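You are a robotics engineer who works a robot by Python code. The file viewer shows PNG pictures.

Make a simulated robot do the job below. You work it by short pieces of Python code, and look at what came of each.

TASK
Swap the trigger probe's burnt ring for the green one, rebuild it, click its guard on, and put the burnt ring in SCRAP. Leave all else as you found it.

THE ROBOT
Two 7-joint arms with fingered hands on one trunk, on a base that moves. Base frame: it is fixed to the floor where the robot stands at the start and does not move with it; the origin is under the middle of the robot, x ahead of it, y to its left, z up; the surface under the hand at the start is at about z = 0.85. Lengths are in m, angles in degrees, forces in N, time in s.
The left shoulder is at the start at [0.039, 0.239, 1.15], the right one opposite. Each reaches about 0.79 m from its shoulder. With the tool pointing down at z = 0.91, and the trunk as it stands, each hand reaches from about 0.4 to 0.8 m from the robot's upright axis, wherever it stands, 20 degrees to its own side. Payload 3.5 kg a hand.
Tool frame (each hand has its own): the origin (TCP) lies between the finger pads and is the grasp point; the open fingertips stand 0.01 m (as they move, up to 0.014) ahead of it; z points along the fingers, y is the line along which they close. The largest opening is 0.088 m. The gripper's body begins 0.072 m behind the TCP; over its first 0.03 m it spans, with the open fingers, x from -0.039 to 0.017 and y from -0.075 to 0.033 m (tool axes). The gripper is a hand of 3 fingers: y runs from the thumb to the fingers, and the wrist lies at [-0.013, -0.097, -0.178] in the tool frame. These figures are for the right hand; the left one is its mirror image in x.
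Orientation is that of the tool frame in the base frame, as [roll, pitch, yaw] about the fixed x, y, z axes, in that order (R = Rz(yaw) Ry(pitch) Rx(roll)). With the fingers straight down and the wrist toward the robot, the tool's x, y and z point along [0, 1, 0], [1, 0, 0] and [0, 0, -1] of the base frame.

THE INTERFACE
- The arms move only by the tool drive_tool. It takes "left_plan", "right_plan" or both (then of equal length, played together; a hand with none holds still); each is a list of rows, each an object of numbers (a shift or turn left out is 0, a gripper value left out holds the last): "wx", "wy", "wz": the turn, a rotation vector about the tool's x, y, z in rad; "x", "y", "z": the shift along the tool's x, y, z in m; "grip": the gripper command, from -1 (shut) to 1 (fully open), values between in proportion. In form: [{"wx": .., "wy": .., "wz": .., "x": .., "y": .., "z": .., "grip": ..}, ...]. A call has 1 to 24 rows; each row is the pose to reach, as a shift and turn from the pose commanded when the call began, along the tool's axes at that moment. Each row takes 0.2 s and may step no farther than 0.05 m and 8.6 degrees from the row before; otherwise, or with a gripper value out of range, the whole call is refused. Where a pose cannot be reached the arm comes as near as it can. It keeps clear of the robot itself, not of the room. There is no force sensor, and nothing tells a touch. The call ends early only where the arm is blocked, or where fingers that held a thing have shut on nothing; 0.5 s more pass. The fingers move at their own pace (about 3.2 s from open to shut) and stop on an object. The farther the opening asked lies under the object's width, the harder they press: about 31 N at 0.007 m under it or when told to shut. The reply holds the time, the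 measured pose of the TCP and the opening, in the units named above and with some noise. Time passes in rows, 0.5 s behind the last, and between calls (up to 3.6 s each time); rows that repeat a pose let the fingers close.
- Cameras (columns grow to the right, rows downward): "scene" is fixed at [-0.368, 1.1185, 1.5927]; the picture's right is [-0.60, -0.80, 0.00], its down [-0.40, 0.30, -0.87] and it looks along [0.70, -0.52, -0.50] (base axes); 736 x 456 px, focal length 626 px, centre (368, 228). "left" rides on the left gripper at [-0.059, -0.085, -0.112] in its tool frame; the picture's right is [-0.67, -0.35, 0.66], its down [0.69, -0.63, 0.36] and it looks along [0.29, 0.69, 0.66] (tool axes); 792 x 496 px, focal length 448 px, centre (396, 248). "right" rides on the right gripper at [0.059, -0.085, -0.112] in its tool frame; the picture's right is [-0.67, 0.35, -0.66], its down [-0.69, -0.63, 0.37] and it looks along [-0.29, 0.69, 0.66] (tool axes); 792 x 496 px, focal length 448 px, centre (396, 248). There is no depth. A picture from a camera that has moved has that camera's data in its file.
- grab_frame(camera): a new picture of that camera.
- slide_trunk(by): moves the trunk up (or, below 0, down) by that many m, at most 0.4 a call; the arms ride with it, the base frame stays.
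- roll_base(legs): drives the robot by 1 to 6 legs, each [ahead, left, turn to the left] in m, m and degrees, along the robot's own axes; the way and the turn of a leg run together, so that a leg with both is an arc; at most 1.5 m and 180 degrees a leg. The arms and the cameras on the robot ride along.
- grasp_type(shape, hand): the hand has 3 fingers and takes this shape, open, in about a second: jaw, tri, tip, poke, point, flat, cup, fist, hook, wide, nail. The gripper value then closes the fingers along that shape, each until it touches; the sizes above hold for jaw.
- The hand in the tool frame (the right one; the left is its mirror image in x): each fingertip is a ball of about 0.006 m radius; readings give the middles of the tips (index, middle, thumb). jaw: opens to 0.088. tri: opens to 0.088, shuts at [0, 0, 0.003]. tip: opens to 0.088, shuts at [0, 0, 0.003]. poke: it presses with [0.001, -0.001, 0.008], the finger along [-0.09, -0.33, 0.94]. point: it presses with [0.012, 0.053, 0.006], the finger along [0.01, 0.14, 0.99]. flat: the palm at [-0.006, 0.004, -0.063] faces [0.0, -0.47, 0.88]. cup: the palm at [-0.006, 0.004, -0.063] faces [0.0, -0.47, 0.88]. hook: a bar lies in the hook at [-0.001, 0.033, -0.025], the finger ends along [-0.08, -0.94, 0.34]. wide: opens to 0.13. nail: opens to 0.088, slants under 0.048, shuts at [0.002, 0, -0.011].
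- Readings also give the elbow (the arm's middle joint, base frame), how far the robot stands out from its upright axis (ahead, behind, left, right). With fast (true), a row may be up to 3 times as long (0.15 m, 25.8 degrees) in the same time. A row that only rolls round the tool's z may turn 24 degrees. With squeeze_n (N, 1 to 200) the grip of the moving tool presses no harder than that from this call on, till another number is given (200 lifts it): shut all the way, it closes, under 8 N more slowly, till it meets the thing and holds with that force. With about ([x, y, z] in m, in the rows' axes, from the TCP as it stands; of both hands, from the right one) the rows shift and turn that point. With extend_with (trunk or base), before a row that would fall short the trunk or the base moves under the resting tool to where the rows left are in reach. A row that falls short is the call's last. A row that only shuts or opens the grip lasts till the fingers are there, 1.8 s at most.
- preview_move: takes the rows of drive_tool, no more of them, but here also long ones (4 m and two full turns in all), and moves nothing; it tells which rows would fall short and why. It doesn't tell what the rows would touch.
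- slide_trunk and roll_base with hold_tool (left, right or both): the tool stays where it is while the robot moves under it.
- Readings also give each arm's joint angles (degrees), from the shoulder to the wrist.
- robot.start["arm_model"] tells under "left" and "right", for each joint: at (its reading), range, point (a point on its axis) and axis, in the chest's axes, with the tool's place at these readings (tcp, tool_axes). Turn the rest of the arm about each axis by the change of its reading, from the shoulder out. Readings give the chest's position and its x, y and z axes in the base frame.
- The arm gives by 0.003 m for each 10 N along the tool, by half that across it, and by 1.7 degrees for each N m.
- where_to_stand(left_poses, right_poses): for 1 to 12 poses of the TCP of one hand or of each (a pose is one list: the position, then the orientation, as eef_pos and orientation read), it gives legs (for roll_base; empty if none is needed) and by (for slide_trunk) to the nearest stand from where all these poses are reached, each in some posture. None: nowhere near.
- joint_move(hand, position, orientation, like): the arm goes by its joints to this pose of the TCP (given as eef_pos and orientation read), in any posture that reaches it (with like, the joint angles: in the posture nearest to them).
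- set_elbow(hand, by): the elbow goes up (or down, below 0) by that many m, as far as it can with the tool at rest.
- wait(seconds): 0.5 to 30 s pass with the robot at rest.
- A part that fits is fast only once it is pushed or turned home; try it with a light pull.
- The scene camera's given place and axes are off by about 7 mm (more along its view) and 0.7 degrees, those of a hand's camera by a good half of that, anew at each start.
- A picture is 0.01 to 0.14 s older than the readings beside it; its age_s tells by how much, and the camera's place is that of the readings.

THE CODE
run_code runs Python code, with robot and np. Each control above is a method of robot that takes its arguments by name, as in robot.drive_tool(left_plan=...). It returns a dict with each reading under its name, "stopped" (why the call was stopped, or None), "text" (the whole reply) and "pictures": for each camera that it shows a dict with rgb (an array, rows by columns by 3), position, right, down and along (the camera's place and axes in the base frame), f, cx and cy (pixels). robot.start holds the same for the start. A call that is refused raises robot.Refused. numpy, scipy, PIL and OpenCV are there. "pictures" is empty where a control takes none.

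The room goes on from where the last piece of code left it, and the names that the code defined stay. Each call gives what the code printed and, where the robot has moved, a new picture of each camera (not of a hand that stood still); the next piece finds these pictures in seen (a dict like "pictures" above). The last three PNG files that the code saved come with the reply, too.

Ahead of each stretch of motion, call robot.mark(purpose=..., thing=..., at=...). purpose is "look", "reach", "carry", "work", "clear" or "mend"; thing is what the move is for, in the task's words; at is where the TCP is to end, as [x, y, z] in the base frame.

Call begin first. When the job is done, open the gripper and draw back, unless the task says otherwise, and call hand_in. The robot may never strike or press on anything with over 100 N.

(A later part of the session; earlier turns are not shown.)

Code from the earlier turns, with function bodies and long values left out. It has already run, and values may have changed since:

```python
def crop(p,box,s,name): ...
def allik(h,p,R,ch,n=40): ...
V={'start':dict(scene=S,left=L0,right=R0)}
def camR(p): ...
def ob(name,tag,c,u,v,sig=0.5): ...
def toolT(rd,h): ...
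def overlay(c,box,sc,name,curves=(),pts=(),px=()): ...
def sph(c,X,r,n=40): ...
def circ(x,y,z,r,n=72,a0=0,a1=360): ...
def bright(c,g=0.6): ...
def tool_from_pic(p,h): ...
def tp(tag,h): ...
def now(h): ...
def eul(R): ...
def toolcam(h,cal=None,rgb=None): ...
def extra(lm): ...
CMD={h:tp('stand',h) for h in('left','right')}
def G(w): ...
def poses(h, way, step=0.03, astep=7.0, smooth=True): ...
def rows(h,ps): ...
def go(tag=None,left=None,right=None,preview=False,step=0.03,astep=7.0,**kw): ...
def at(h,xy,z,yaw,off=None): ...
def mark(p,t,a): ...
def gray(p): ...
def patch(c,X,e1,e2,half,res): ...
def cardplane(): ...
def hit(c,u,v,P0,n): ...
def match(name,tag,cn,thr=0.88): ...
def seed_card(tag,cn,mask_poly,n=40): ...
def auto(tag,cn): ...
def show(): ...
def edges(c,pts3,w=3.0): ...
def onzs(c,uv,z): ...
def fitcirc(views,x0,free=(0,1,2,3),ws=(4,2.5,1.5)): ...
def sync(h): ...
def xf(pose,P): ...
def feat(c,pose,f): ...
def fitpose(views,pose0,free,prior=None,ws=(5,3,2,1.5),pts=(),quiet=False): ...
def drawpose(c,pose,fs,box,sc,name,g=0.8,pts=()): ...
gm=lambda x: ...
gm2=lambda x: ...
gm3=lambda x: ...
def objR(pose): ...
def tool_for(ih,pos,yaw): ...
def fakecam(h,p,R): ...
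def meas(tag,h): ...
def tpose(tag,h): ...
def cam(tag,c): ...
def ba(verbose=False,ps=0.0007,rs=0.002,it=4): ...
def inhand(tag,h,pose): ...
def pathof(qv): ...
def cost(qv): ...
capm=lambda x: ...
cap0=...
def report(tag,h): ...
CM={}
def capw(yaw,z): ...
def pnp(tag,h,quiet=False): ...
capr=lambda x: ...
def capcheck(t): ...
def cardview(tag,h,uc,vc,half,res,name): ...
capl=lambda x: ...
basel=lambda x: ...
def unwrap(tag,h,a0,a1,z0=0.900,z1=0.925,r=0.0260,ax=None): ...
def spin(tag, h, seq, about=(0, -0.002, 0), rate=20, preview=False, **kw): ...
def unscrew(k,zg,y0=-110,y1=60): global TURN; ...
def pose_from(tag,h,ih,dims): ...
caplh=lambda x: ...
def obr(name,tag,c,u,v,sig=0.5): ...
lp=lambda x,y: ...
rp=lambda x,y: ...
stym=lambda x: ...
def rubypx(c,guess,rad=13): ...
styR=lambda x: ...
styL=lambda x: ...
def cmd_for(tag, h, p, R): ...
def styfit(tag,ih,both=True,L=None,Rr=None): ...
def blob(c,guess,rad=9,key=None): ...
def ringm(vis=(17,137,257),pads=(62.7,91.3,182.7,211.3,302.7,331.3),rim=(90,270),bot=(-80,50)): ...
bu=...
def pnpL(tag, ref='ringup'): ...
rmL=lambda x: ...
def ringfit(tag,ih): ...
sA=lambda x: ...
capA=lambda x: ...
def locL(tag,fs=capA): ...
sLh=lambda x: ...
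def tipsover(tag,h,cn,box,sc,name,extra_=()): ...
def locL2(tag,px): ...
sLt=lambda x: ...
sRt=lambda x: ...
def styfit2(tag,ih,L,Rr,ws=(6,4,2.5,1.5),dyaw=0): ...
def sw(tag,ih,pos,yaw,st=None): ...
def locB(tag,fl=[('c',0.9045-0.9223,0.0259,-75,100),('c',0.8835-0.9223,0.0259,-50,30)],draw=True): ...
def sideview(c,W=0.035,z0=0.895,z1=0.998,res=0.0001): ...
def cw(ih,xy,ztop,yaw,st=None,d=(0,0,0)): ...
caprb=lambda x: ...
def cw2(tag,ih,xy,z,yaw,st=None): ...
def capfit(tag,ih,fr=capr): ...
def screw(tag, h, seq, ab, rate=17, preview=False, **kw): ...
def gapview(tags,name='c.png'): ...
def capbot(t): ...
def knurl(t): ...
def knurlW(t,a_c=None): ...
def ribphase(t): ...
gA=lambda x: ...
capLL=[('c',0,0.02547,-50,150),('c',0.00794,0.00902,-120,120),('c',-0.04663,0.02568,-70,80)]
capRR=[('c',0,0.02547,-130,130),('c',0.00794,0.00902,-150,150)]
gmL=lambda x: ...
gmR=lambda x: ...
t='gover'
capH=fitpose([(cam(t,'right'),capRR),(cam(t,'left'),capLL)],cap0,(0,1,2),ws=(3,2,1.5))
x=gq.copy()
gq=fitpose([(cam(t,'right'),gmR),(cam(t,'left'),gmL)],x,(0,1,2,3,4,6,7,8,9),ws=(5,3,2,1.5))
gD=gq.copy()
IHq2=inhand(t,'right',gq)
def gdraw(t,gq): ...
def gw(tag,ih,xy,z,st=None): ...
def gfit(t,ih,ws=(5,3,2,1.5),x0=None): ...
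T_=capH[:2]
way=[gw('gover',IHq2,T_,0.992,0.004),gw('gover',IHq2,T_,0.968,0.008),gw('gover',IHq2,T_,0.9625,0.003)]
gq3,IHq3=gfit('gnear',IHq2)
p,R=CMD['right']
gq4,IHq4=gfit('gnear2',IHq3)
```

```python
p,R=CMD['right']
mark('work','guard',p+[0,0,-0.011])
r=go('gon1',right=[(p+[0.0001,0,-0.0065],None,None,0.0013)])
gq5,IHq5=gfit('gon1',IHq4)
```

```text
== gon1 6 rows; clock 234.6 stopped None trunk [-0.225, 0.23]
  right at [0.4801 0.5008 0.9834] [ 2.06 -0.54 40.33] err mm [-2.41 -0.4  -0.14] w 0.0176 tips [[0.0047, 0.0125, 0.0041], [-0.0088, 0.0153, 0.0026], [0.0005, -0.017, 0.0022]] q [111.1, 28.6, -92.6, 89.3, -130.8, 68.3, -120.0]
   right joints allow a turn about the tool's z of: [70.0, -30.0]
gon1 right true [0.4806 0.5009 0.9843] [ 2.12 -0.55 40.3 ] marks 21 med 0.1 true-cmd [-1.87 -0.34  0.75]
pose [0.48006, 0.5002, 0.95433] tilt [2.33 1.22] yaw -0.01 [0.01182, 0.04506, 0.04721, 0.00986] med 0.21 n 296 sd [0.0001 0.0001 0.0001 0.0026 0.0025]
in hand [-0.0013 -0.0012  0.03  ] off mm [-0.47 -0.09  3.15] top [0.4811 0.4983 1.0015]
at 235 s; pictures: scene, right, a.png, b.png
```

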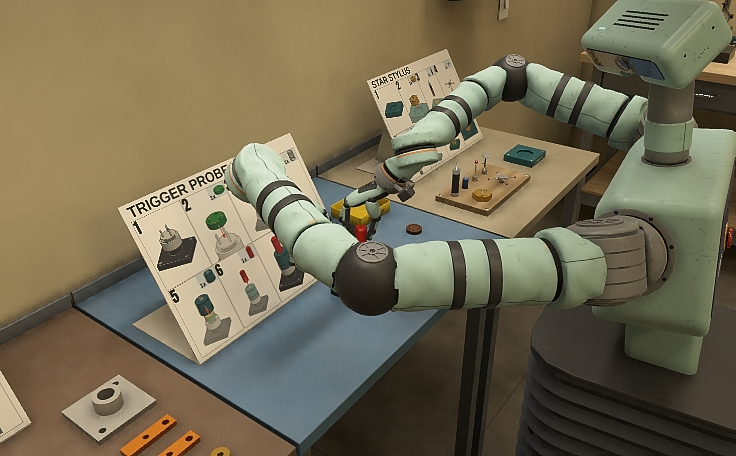

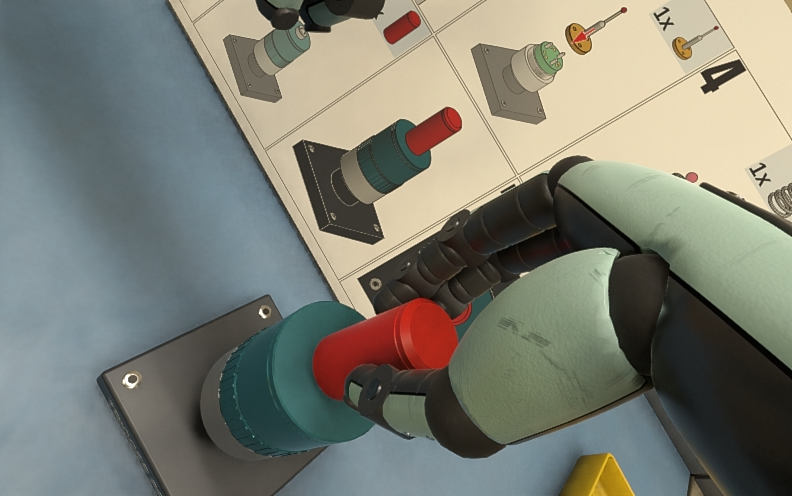

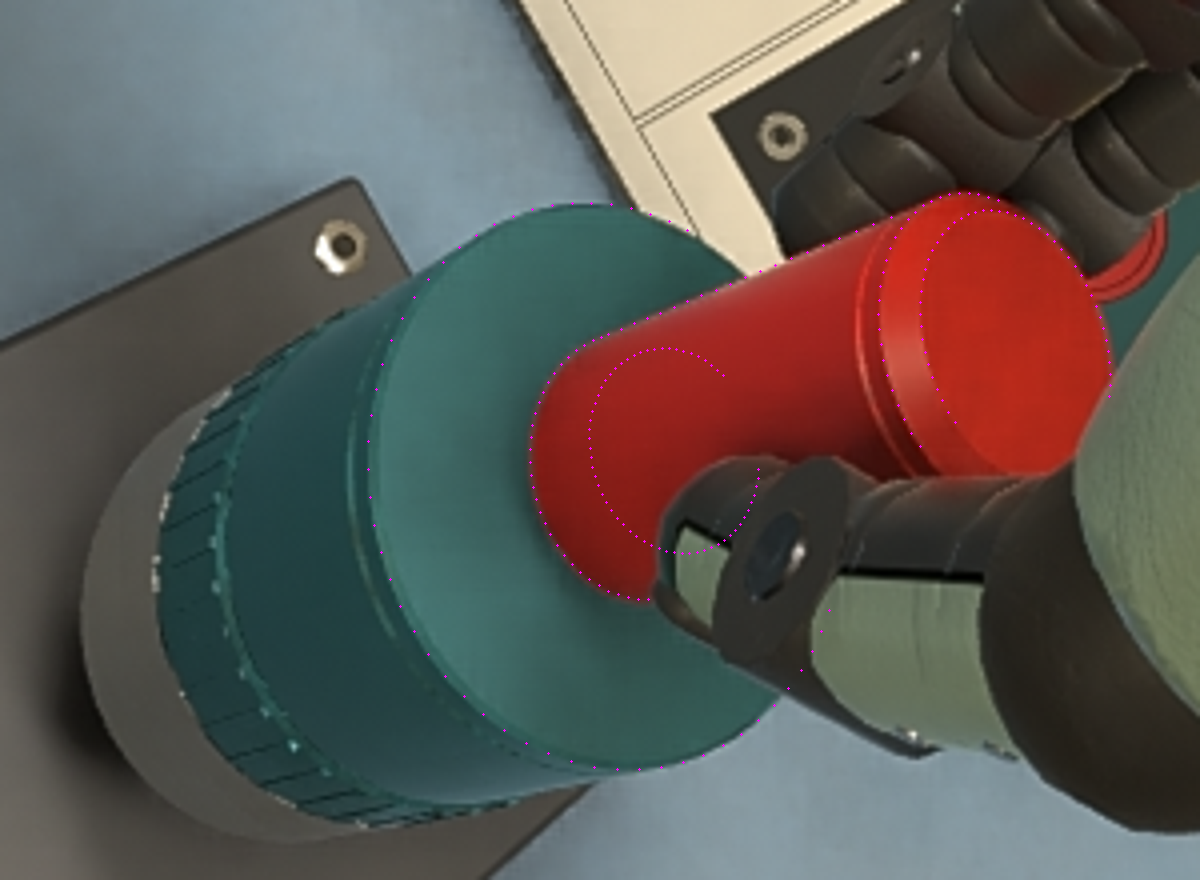

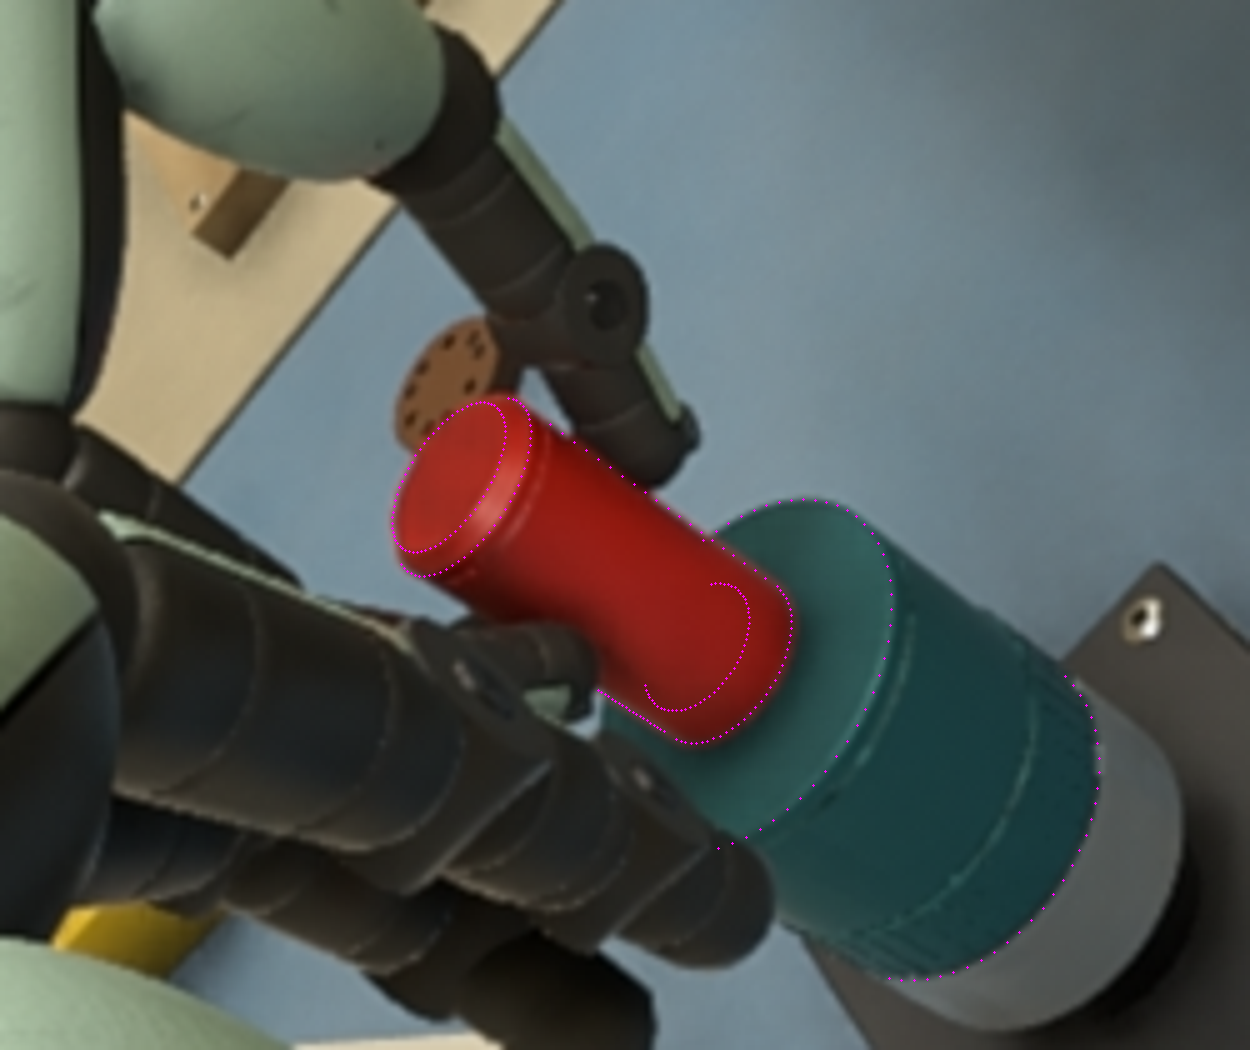

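```python
p,R=CMD['right']
r=go('gon2',right=[(p+[-0.0002,0.0009,-0.0004],None,None),(p+[-0.0002,0.0009,-0.0045],None,None,0.0011)])
x0=gD.copy(); x0[:5]=[*capH[:2],0.952,0,0]
gq6,IHq6=gfit('gon2',IHq5,x0=x0)
```

```text
== gon2 5 rows; clock 236.0 stopped None trunk [-0.225, 0.23]
  right at [0.4802 0.5029 0.9831] [ 2.01 -0.62 40.38] err mm [-2.09  0.73  4.02] w 0.0192 tips [[0.0051, 0.0117, 0.0023], [-0.0088, 0.0153, 0.0026], [-0.0009, -0.0162, 0.0012]] q [110.8, 28.0, -92.7, 88.5, -130.8, 68.1, -120.0]
   right joints allow a turn about the tool's z of: [70.0, -30.0]
gon2 right true [0.4802 0.5033 0.9821] [ 2.12 -0.56 40.29] marks 21 med 0.07 true-cmd [-2.1   1.18  3.05]
pose [0.48068, 0.50062, 0.95387] tilt [-0.4   0.31] yaw -0.07 [0.01182, 0.04506, 0.04721, 0.00986] med 0.26 n 283 sd [0.0001 0.0001 0.0001 0.0026 0.0026]
in hand [-0.0034 -0.0016  0.0281] off mm [0.16 0.32 2.68] top [0.4809 0.5009 1.0011]
at 236 s; pictures: scene, a.png, b.png
```

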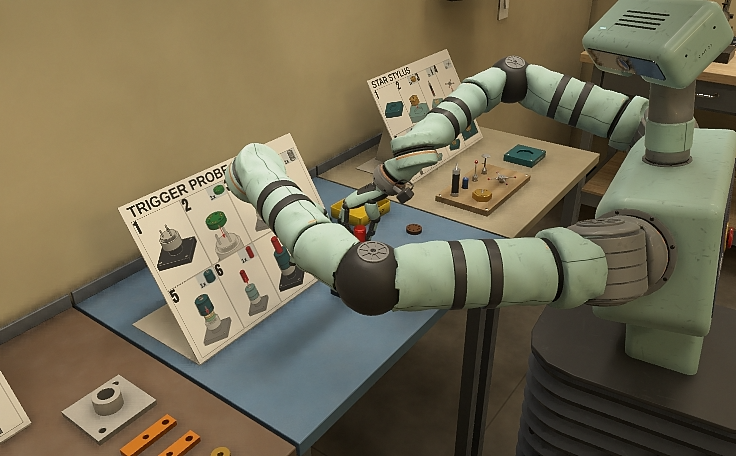

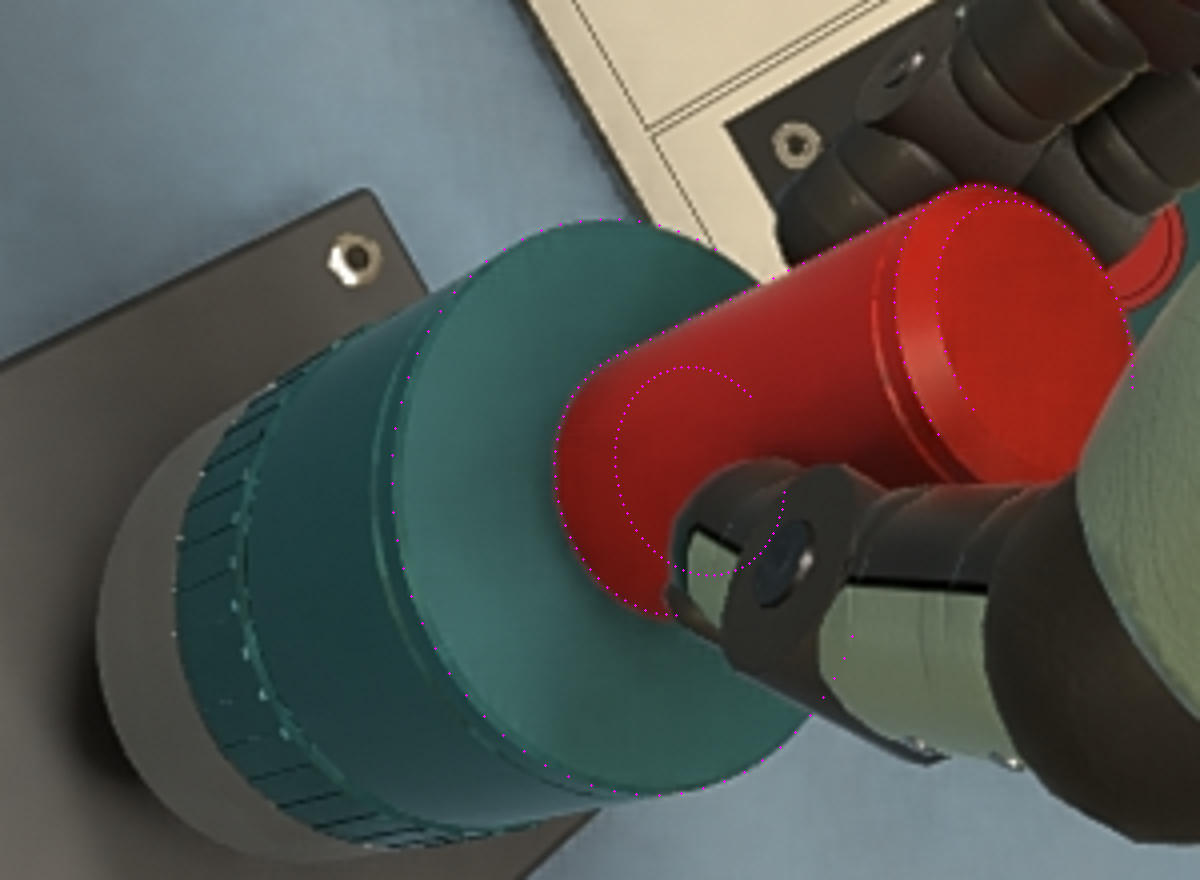

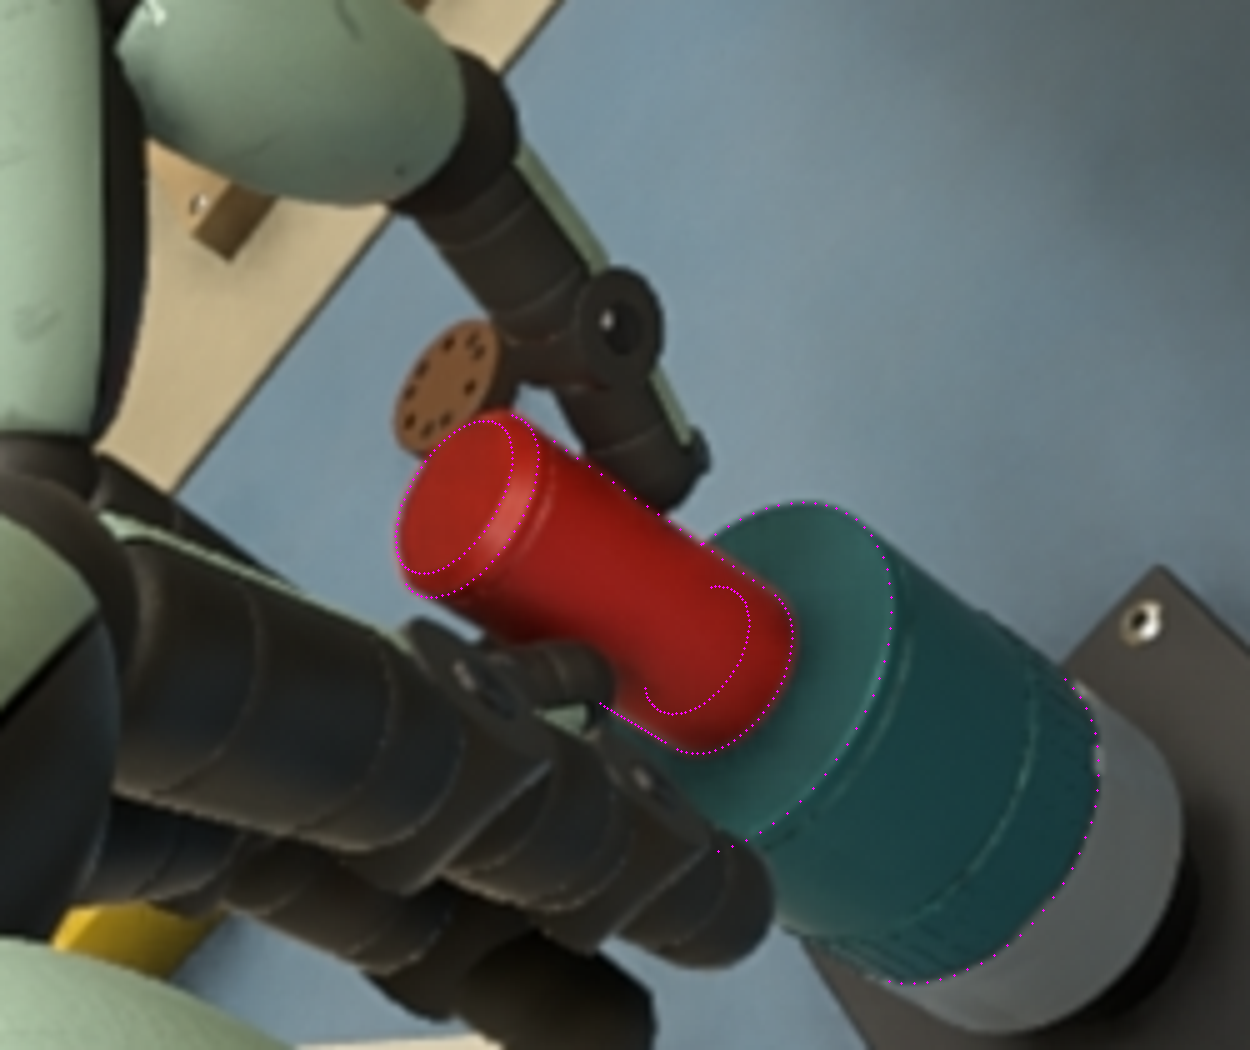

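```python
for t in('preguard','stand'):
    pnp(t,'right',True); x0=gD.copy(); x0[:5]=[0.4807,0.5003,0.952,0,0]
    ch_=fitpose([(cam(t,'right'),[('c',0,0.02547,-110,110)])],capH,(0,1),ws=(3,2,1.5),quiet=True); x0[:2]=ch_[:2]
    gO=fitpose([(cam(t,'right'),gmR)],x0,(2,),ws=(3,2,1.5))
p,R=CMD['right']
r=go('gon3',right=[(p+[0,-0.0002,-0.0001],None,-1),(p+[0,-0.0002,-0.004],None,None,0.001)],squeeze_n=14)
x0=gD.copy(); x0[:5]=[*capH[:2],0.953,0,0]
gq7,IHq7=gfit('gon3',IHq6,x0=x0)
```

```text
pose [0.48059, 0.50022, 0.9526] tilt [0. 0.] yaw -0.07 [0.01182, 0.04506, 0.04721, 0.00986] med 0.17 n 108 sd [0.0001]
pose [0.48084, 0.50014, 0.95255] tilt [0. 0.] yaw -0.07 [0.01182, 0.04506, 0.04721, 0.00986] med 0.19 n 114 sd [0.0001]
== gon3 5 rows; clock 237.2 stopped None trunk [-0.225, 0.23]
  right at [0.4803 0.5036 0.9793] [ 2.08 -0.63 40.32] err mm [-2.03  1.69  4.19] w 0.017 tips [[0.0045, 0.0111, 0.0029], [-0.0104, 0.014, 0.0037], [-0.0009, -0.0162, 0.0012]] q [110.6, 27.7, -92.8, 88.2, -131.0, 67.9, -119.9]
   right joints allow a turn about the tool's z of: [70.0, -30.0]
gon3 right true [0.48   0.5037 0.9803] [ 2.11 -0.66 40.3 ] marks 20 med 0.08 true-cmd [-2.26  1.8   5.21]
pose [0.48032, 0.50054, 0.95272] tilt [-0.62  0.68] yaw -0.07 [0.01182, 0.04506, 0.04721, 0.00986] med 0.21 n 287 sd [0.0001 0.0001 0.0001 0.0025 0.0025]
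in hand [-0.0036 -0.0022  0.0274] off mm [-0.21  0.24  1.54] top [0.4809 0.5011 0.9999]
at 237 s; pictures: scene, a.png, b.png
```

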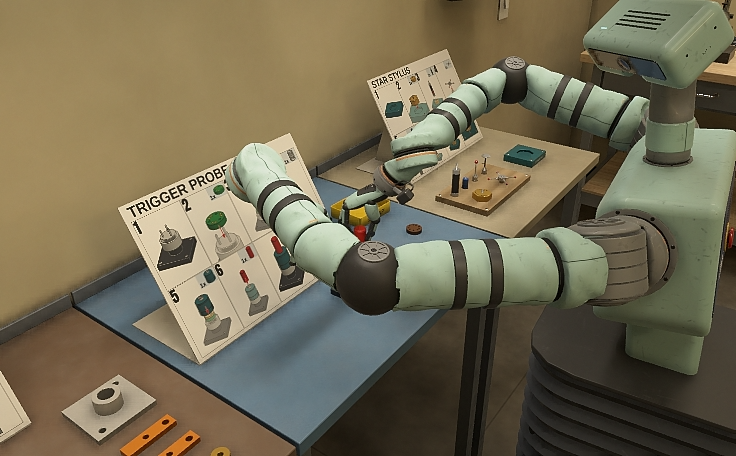

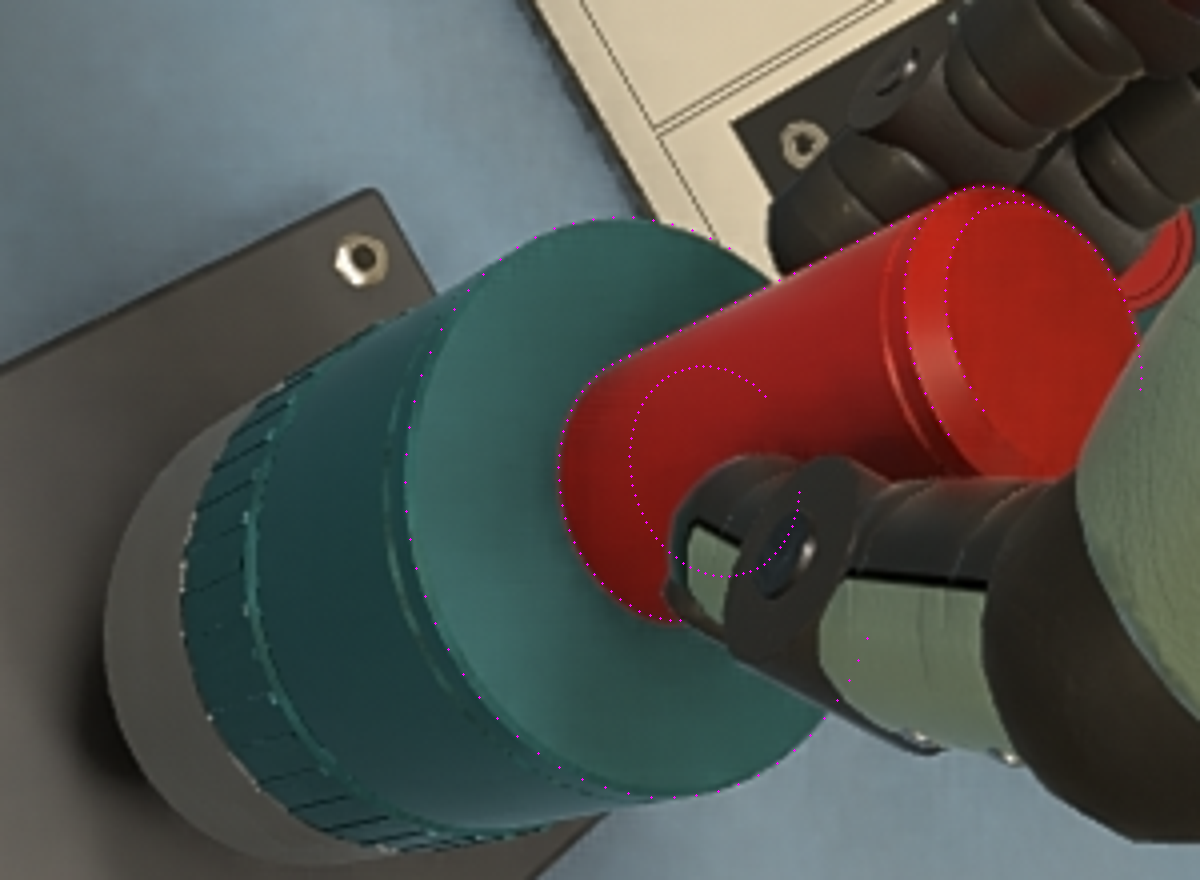

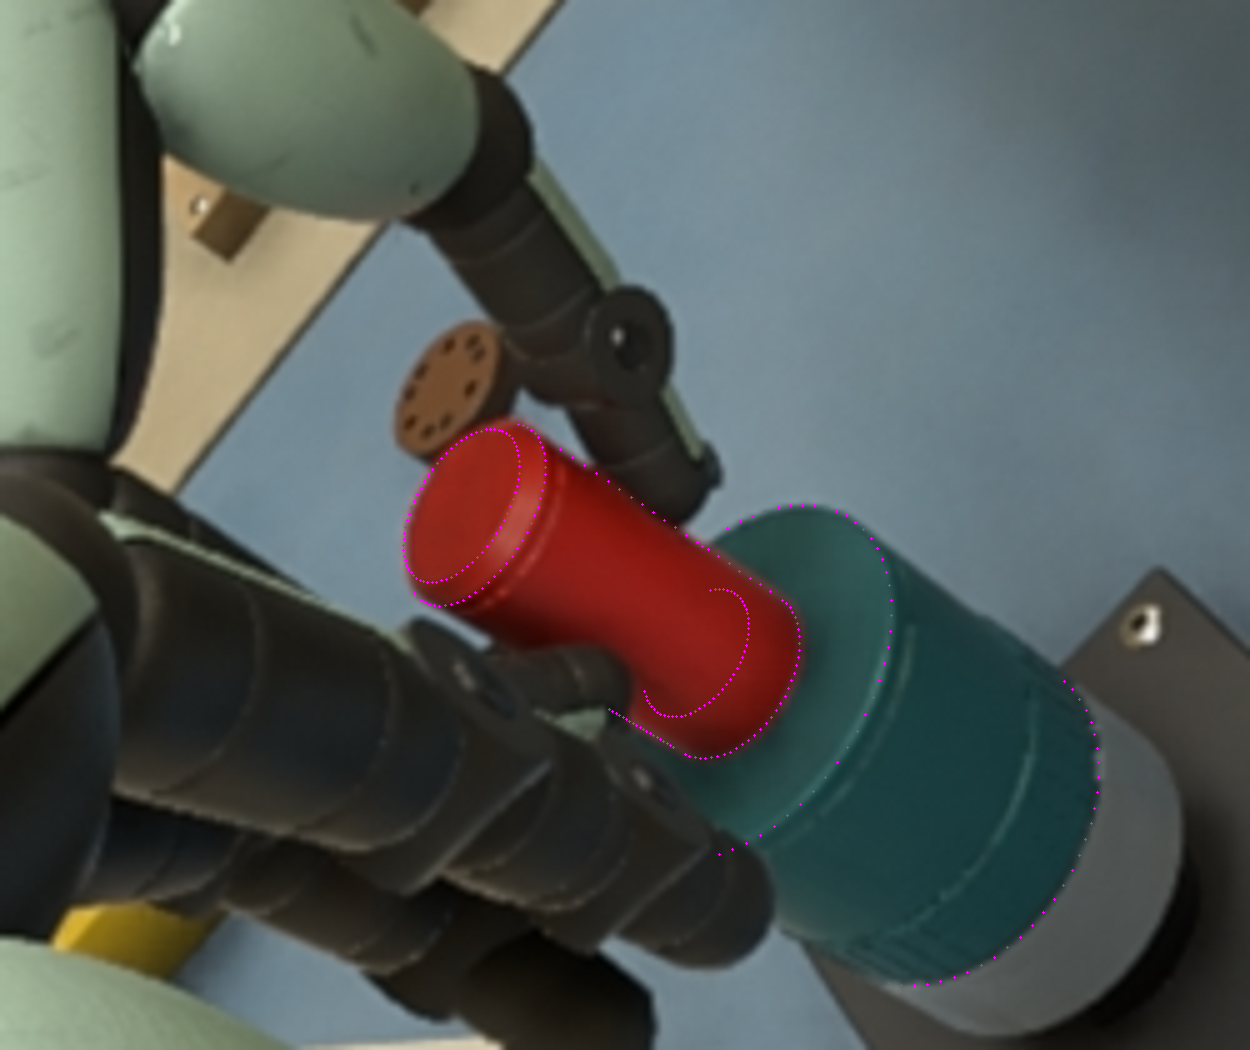

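```python
p,R=CMD['right']; pp=np.array([p[0],p[1]-0.0002,0.9835])
mark('work','guard',pp)
r=go('gpull',right=[(pp,None,None,0.0021)])
x0=gD.copy(); x0[:5]=[*capH[:2],0.953,0,0]
gq8,IHq8=gfit('gpull',IHq7,x0=x0)
```

```text
== gpull 5 rows; clock 238.5 stopped None trunk [-0.225, 0.23]
  right at [0.4807 0.5036 0.983 ] [ 2.09 -0.32 40.34] err mm [-1.61  1.91 -0.48] w 0.0163 tips [[0.0045, 0.0111, 0.0029], [-0.0104, 0.014, 0.0037], [-0.0009, -0.0162, 0.0012]] q [111.0, 27.9, -92.7, 88.4, -130.4, 68.2, -120.3]
   right joints allow a turn about the tool's z of: [70.0, -30.0]
gpull right true [0.4803 0.5037 0.9825] [ 2.11 -0.34 40.29] marks 20 med 0.07 true-cmd [-1.96  1.93 -0.97]
pose [0.48031, 0.50044, 0.953] tilt [-0.76  0.74] yaw -0.07 [0.01182, 0.04506, 0.04721, 0.00986] med 0.29 n 289 sd [0.0001 0.0001 0.0001 0.0027 0.0026]
in hand [-0.0035 -0.0023  0.0294] off mm [-0.21  0.15  1.82] top [0.4809 0.5011 1.0002]
at 238 s; pictures: scene, a.png, b.png
```

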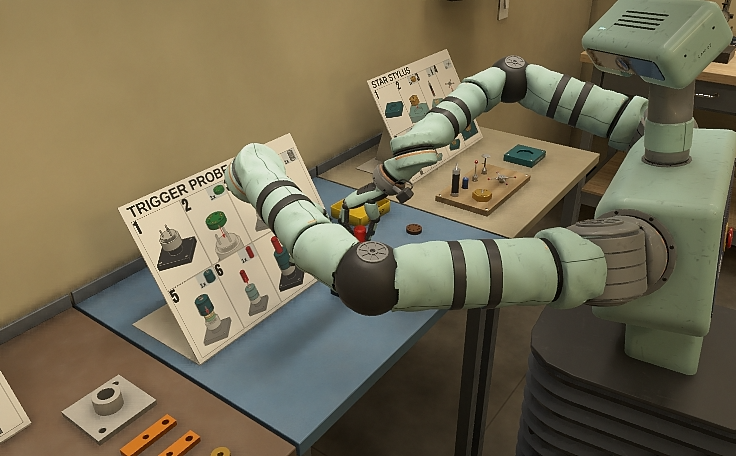

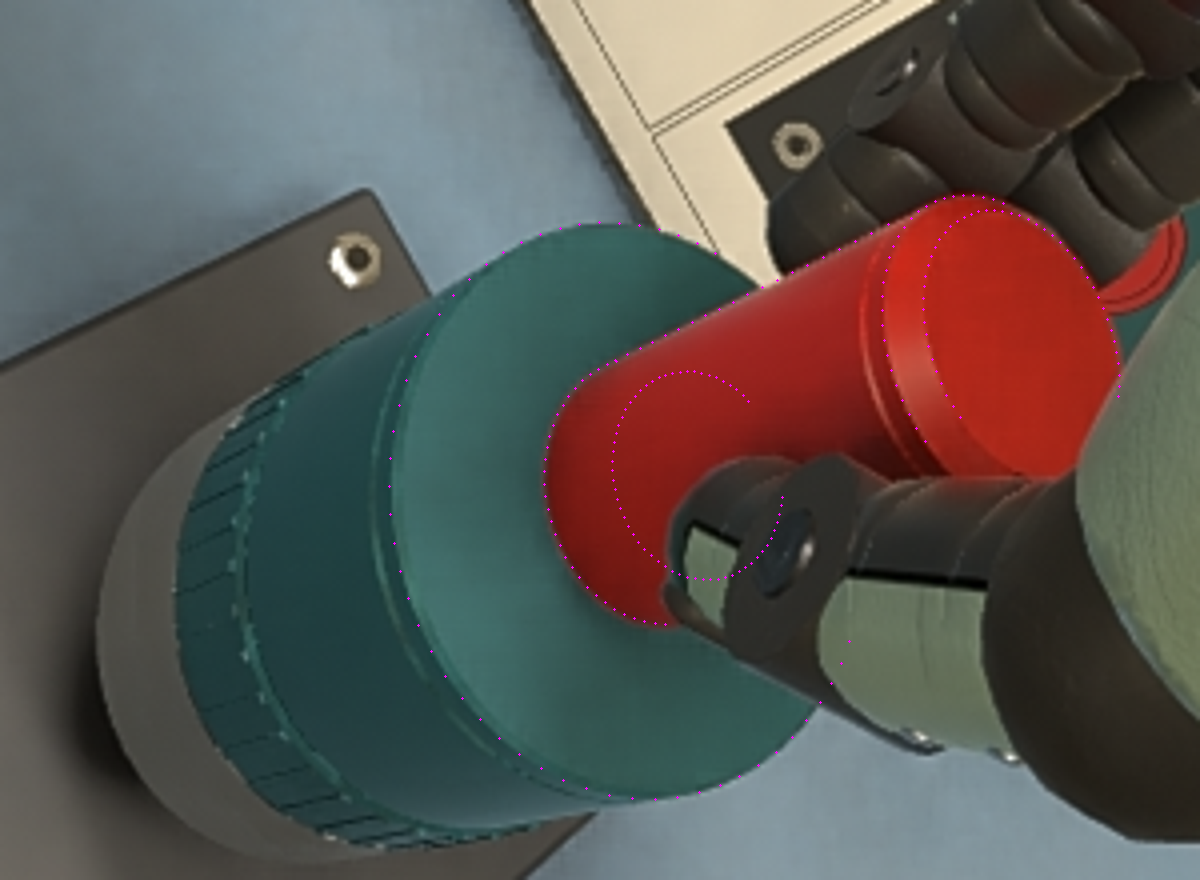

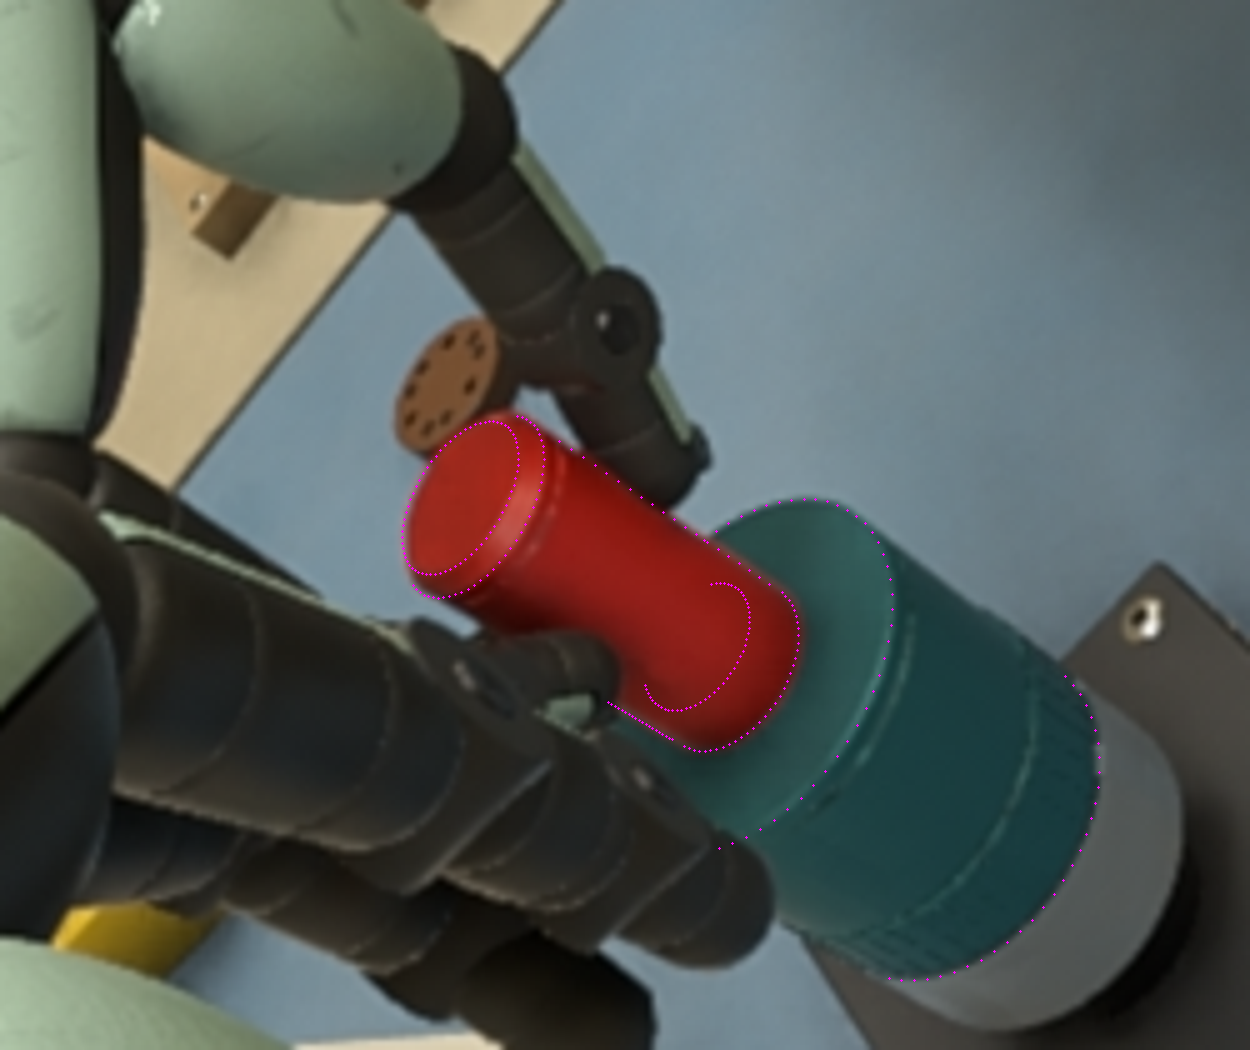

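```python
p,R=CMD['right']
r=go('gpull2',right=[(p+[0,0,0.0016],None,None,0.0008)])
gq9,IHq9=gfit('gpull2',IHq8,x0=x0)
```

```text
== gpull2 2 rows; clock 239.1 stopped None trunk [-0.225, 0.23]
  right at [0.4802 0.5033 0.984 ] [ 2.09 -0.36 40.28] err mm [-2.11  1.59 -1.13] w 0.016 tips [[0.0052, 0.0119, 0.003], [-0.0104, 0.014, 0.0037], [-0.0009, -0.0162, 0.0012]] q [111.2, 28.0, -92.7, 88.7, -130.5, 68.3, -120.0]
   right joints allow a turn about the tool's z of: [70.0, -30.0]
gpull2 right true [0.48   0.5035 0.9833] [ 2.1  -0.36 40.26] marks 21 med 0.07 true-cmd [-2.34  1.78 -1.83]
pose [0.48034, 0.50047, 0.953] tilt [-0.27  0.32] yaw -0.07 [0.01182, 0.04506, 0.04721, 0.00986] med 0.28 n 297 sd [0.0001 0.0001 0.0001 0.0026 0.0026]
in hand [-0.0037 -0.0019  0.0301] off mm [-0.18  0.18  1.82] top [0.4806 0.5007 1.0002]
at 239 s; pictures: scene, a.png, b.png
```

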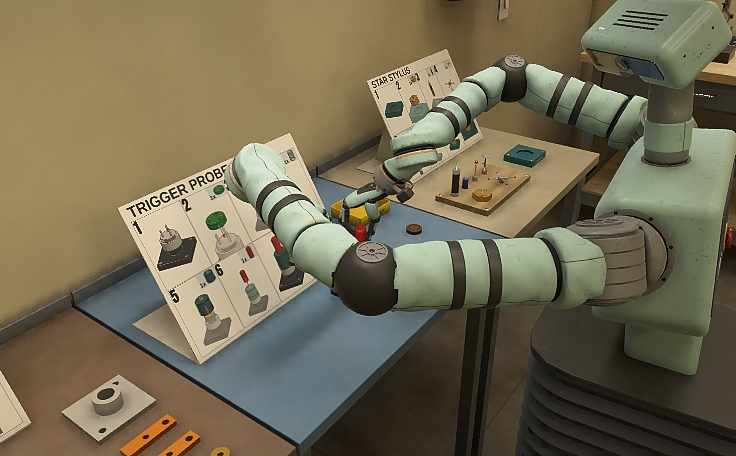

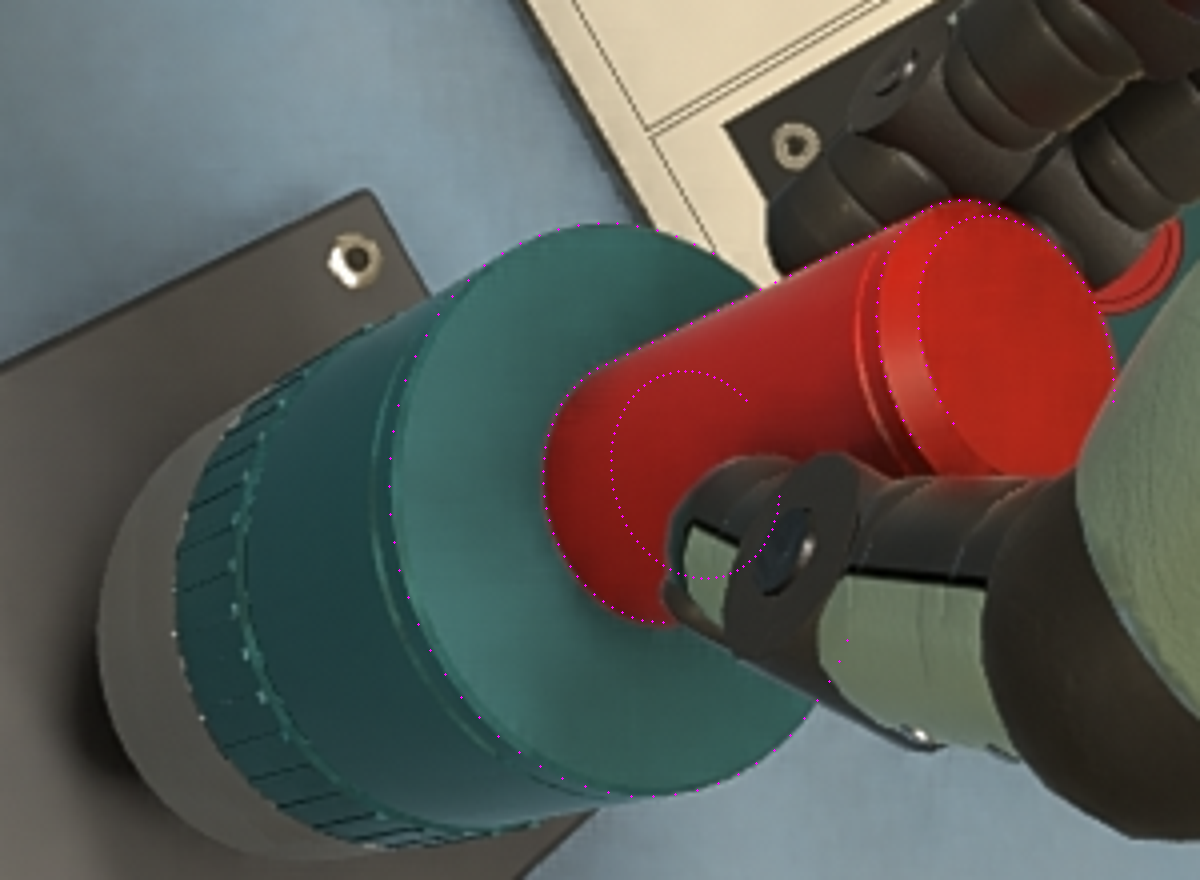

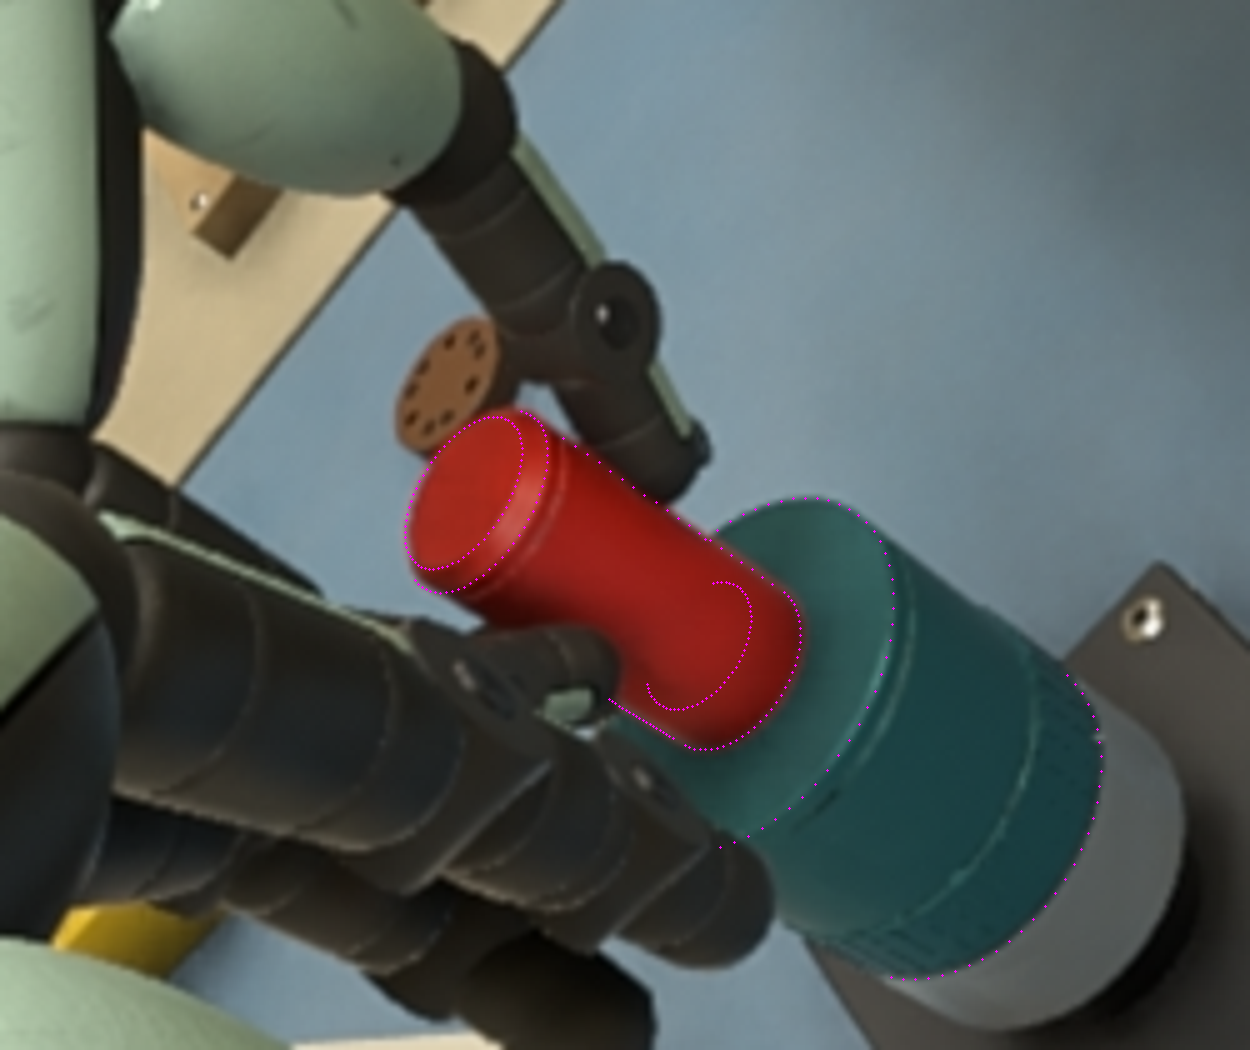

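```python
crop(V['styrel']['left'],(290,110,420,245),8,'a.png'); crop(V['styrel']['scene'],(320,180,400,235),12,'c.png'); crop(V['cs5']['scene'],(320,180,400,235),12,'b.png')
print(bu)
for t in('burntdown','pregreen','greengrip'):
    print(t,np.round((tpose(t,'right')[0]-CM[(t,'right')][0])*1000,1),CM[(t,'right')][0])
```

```text
[ 0.6018  0.2548  0.8608  0.      0.     -4.4359]
burntdown [-0.1  2.  -2. ] [0.6038 0.2553 0.8625]
pregreen [-2.9  1.9  1.5] [0.5839 0.3248 0.8805]
greengrip [-1.8  1.7  2.1] [0.5836 0.3247 0.8609]
at 239 s; pictures: a.png, c.png, b.png
```

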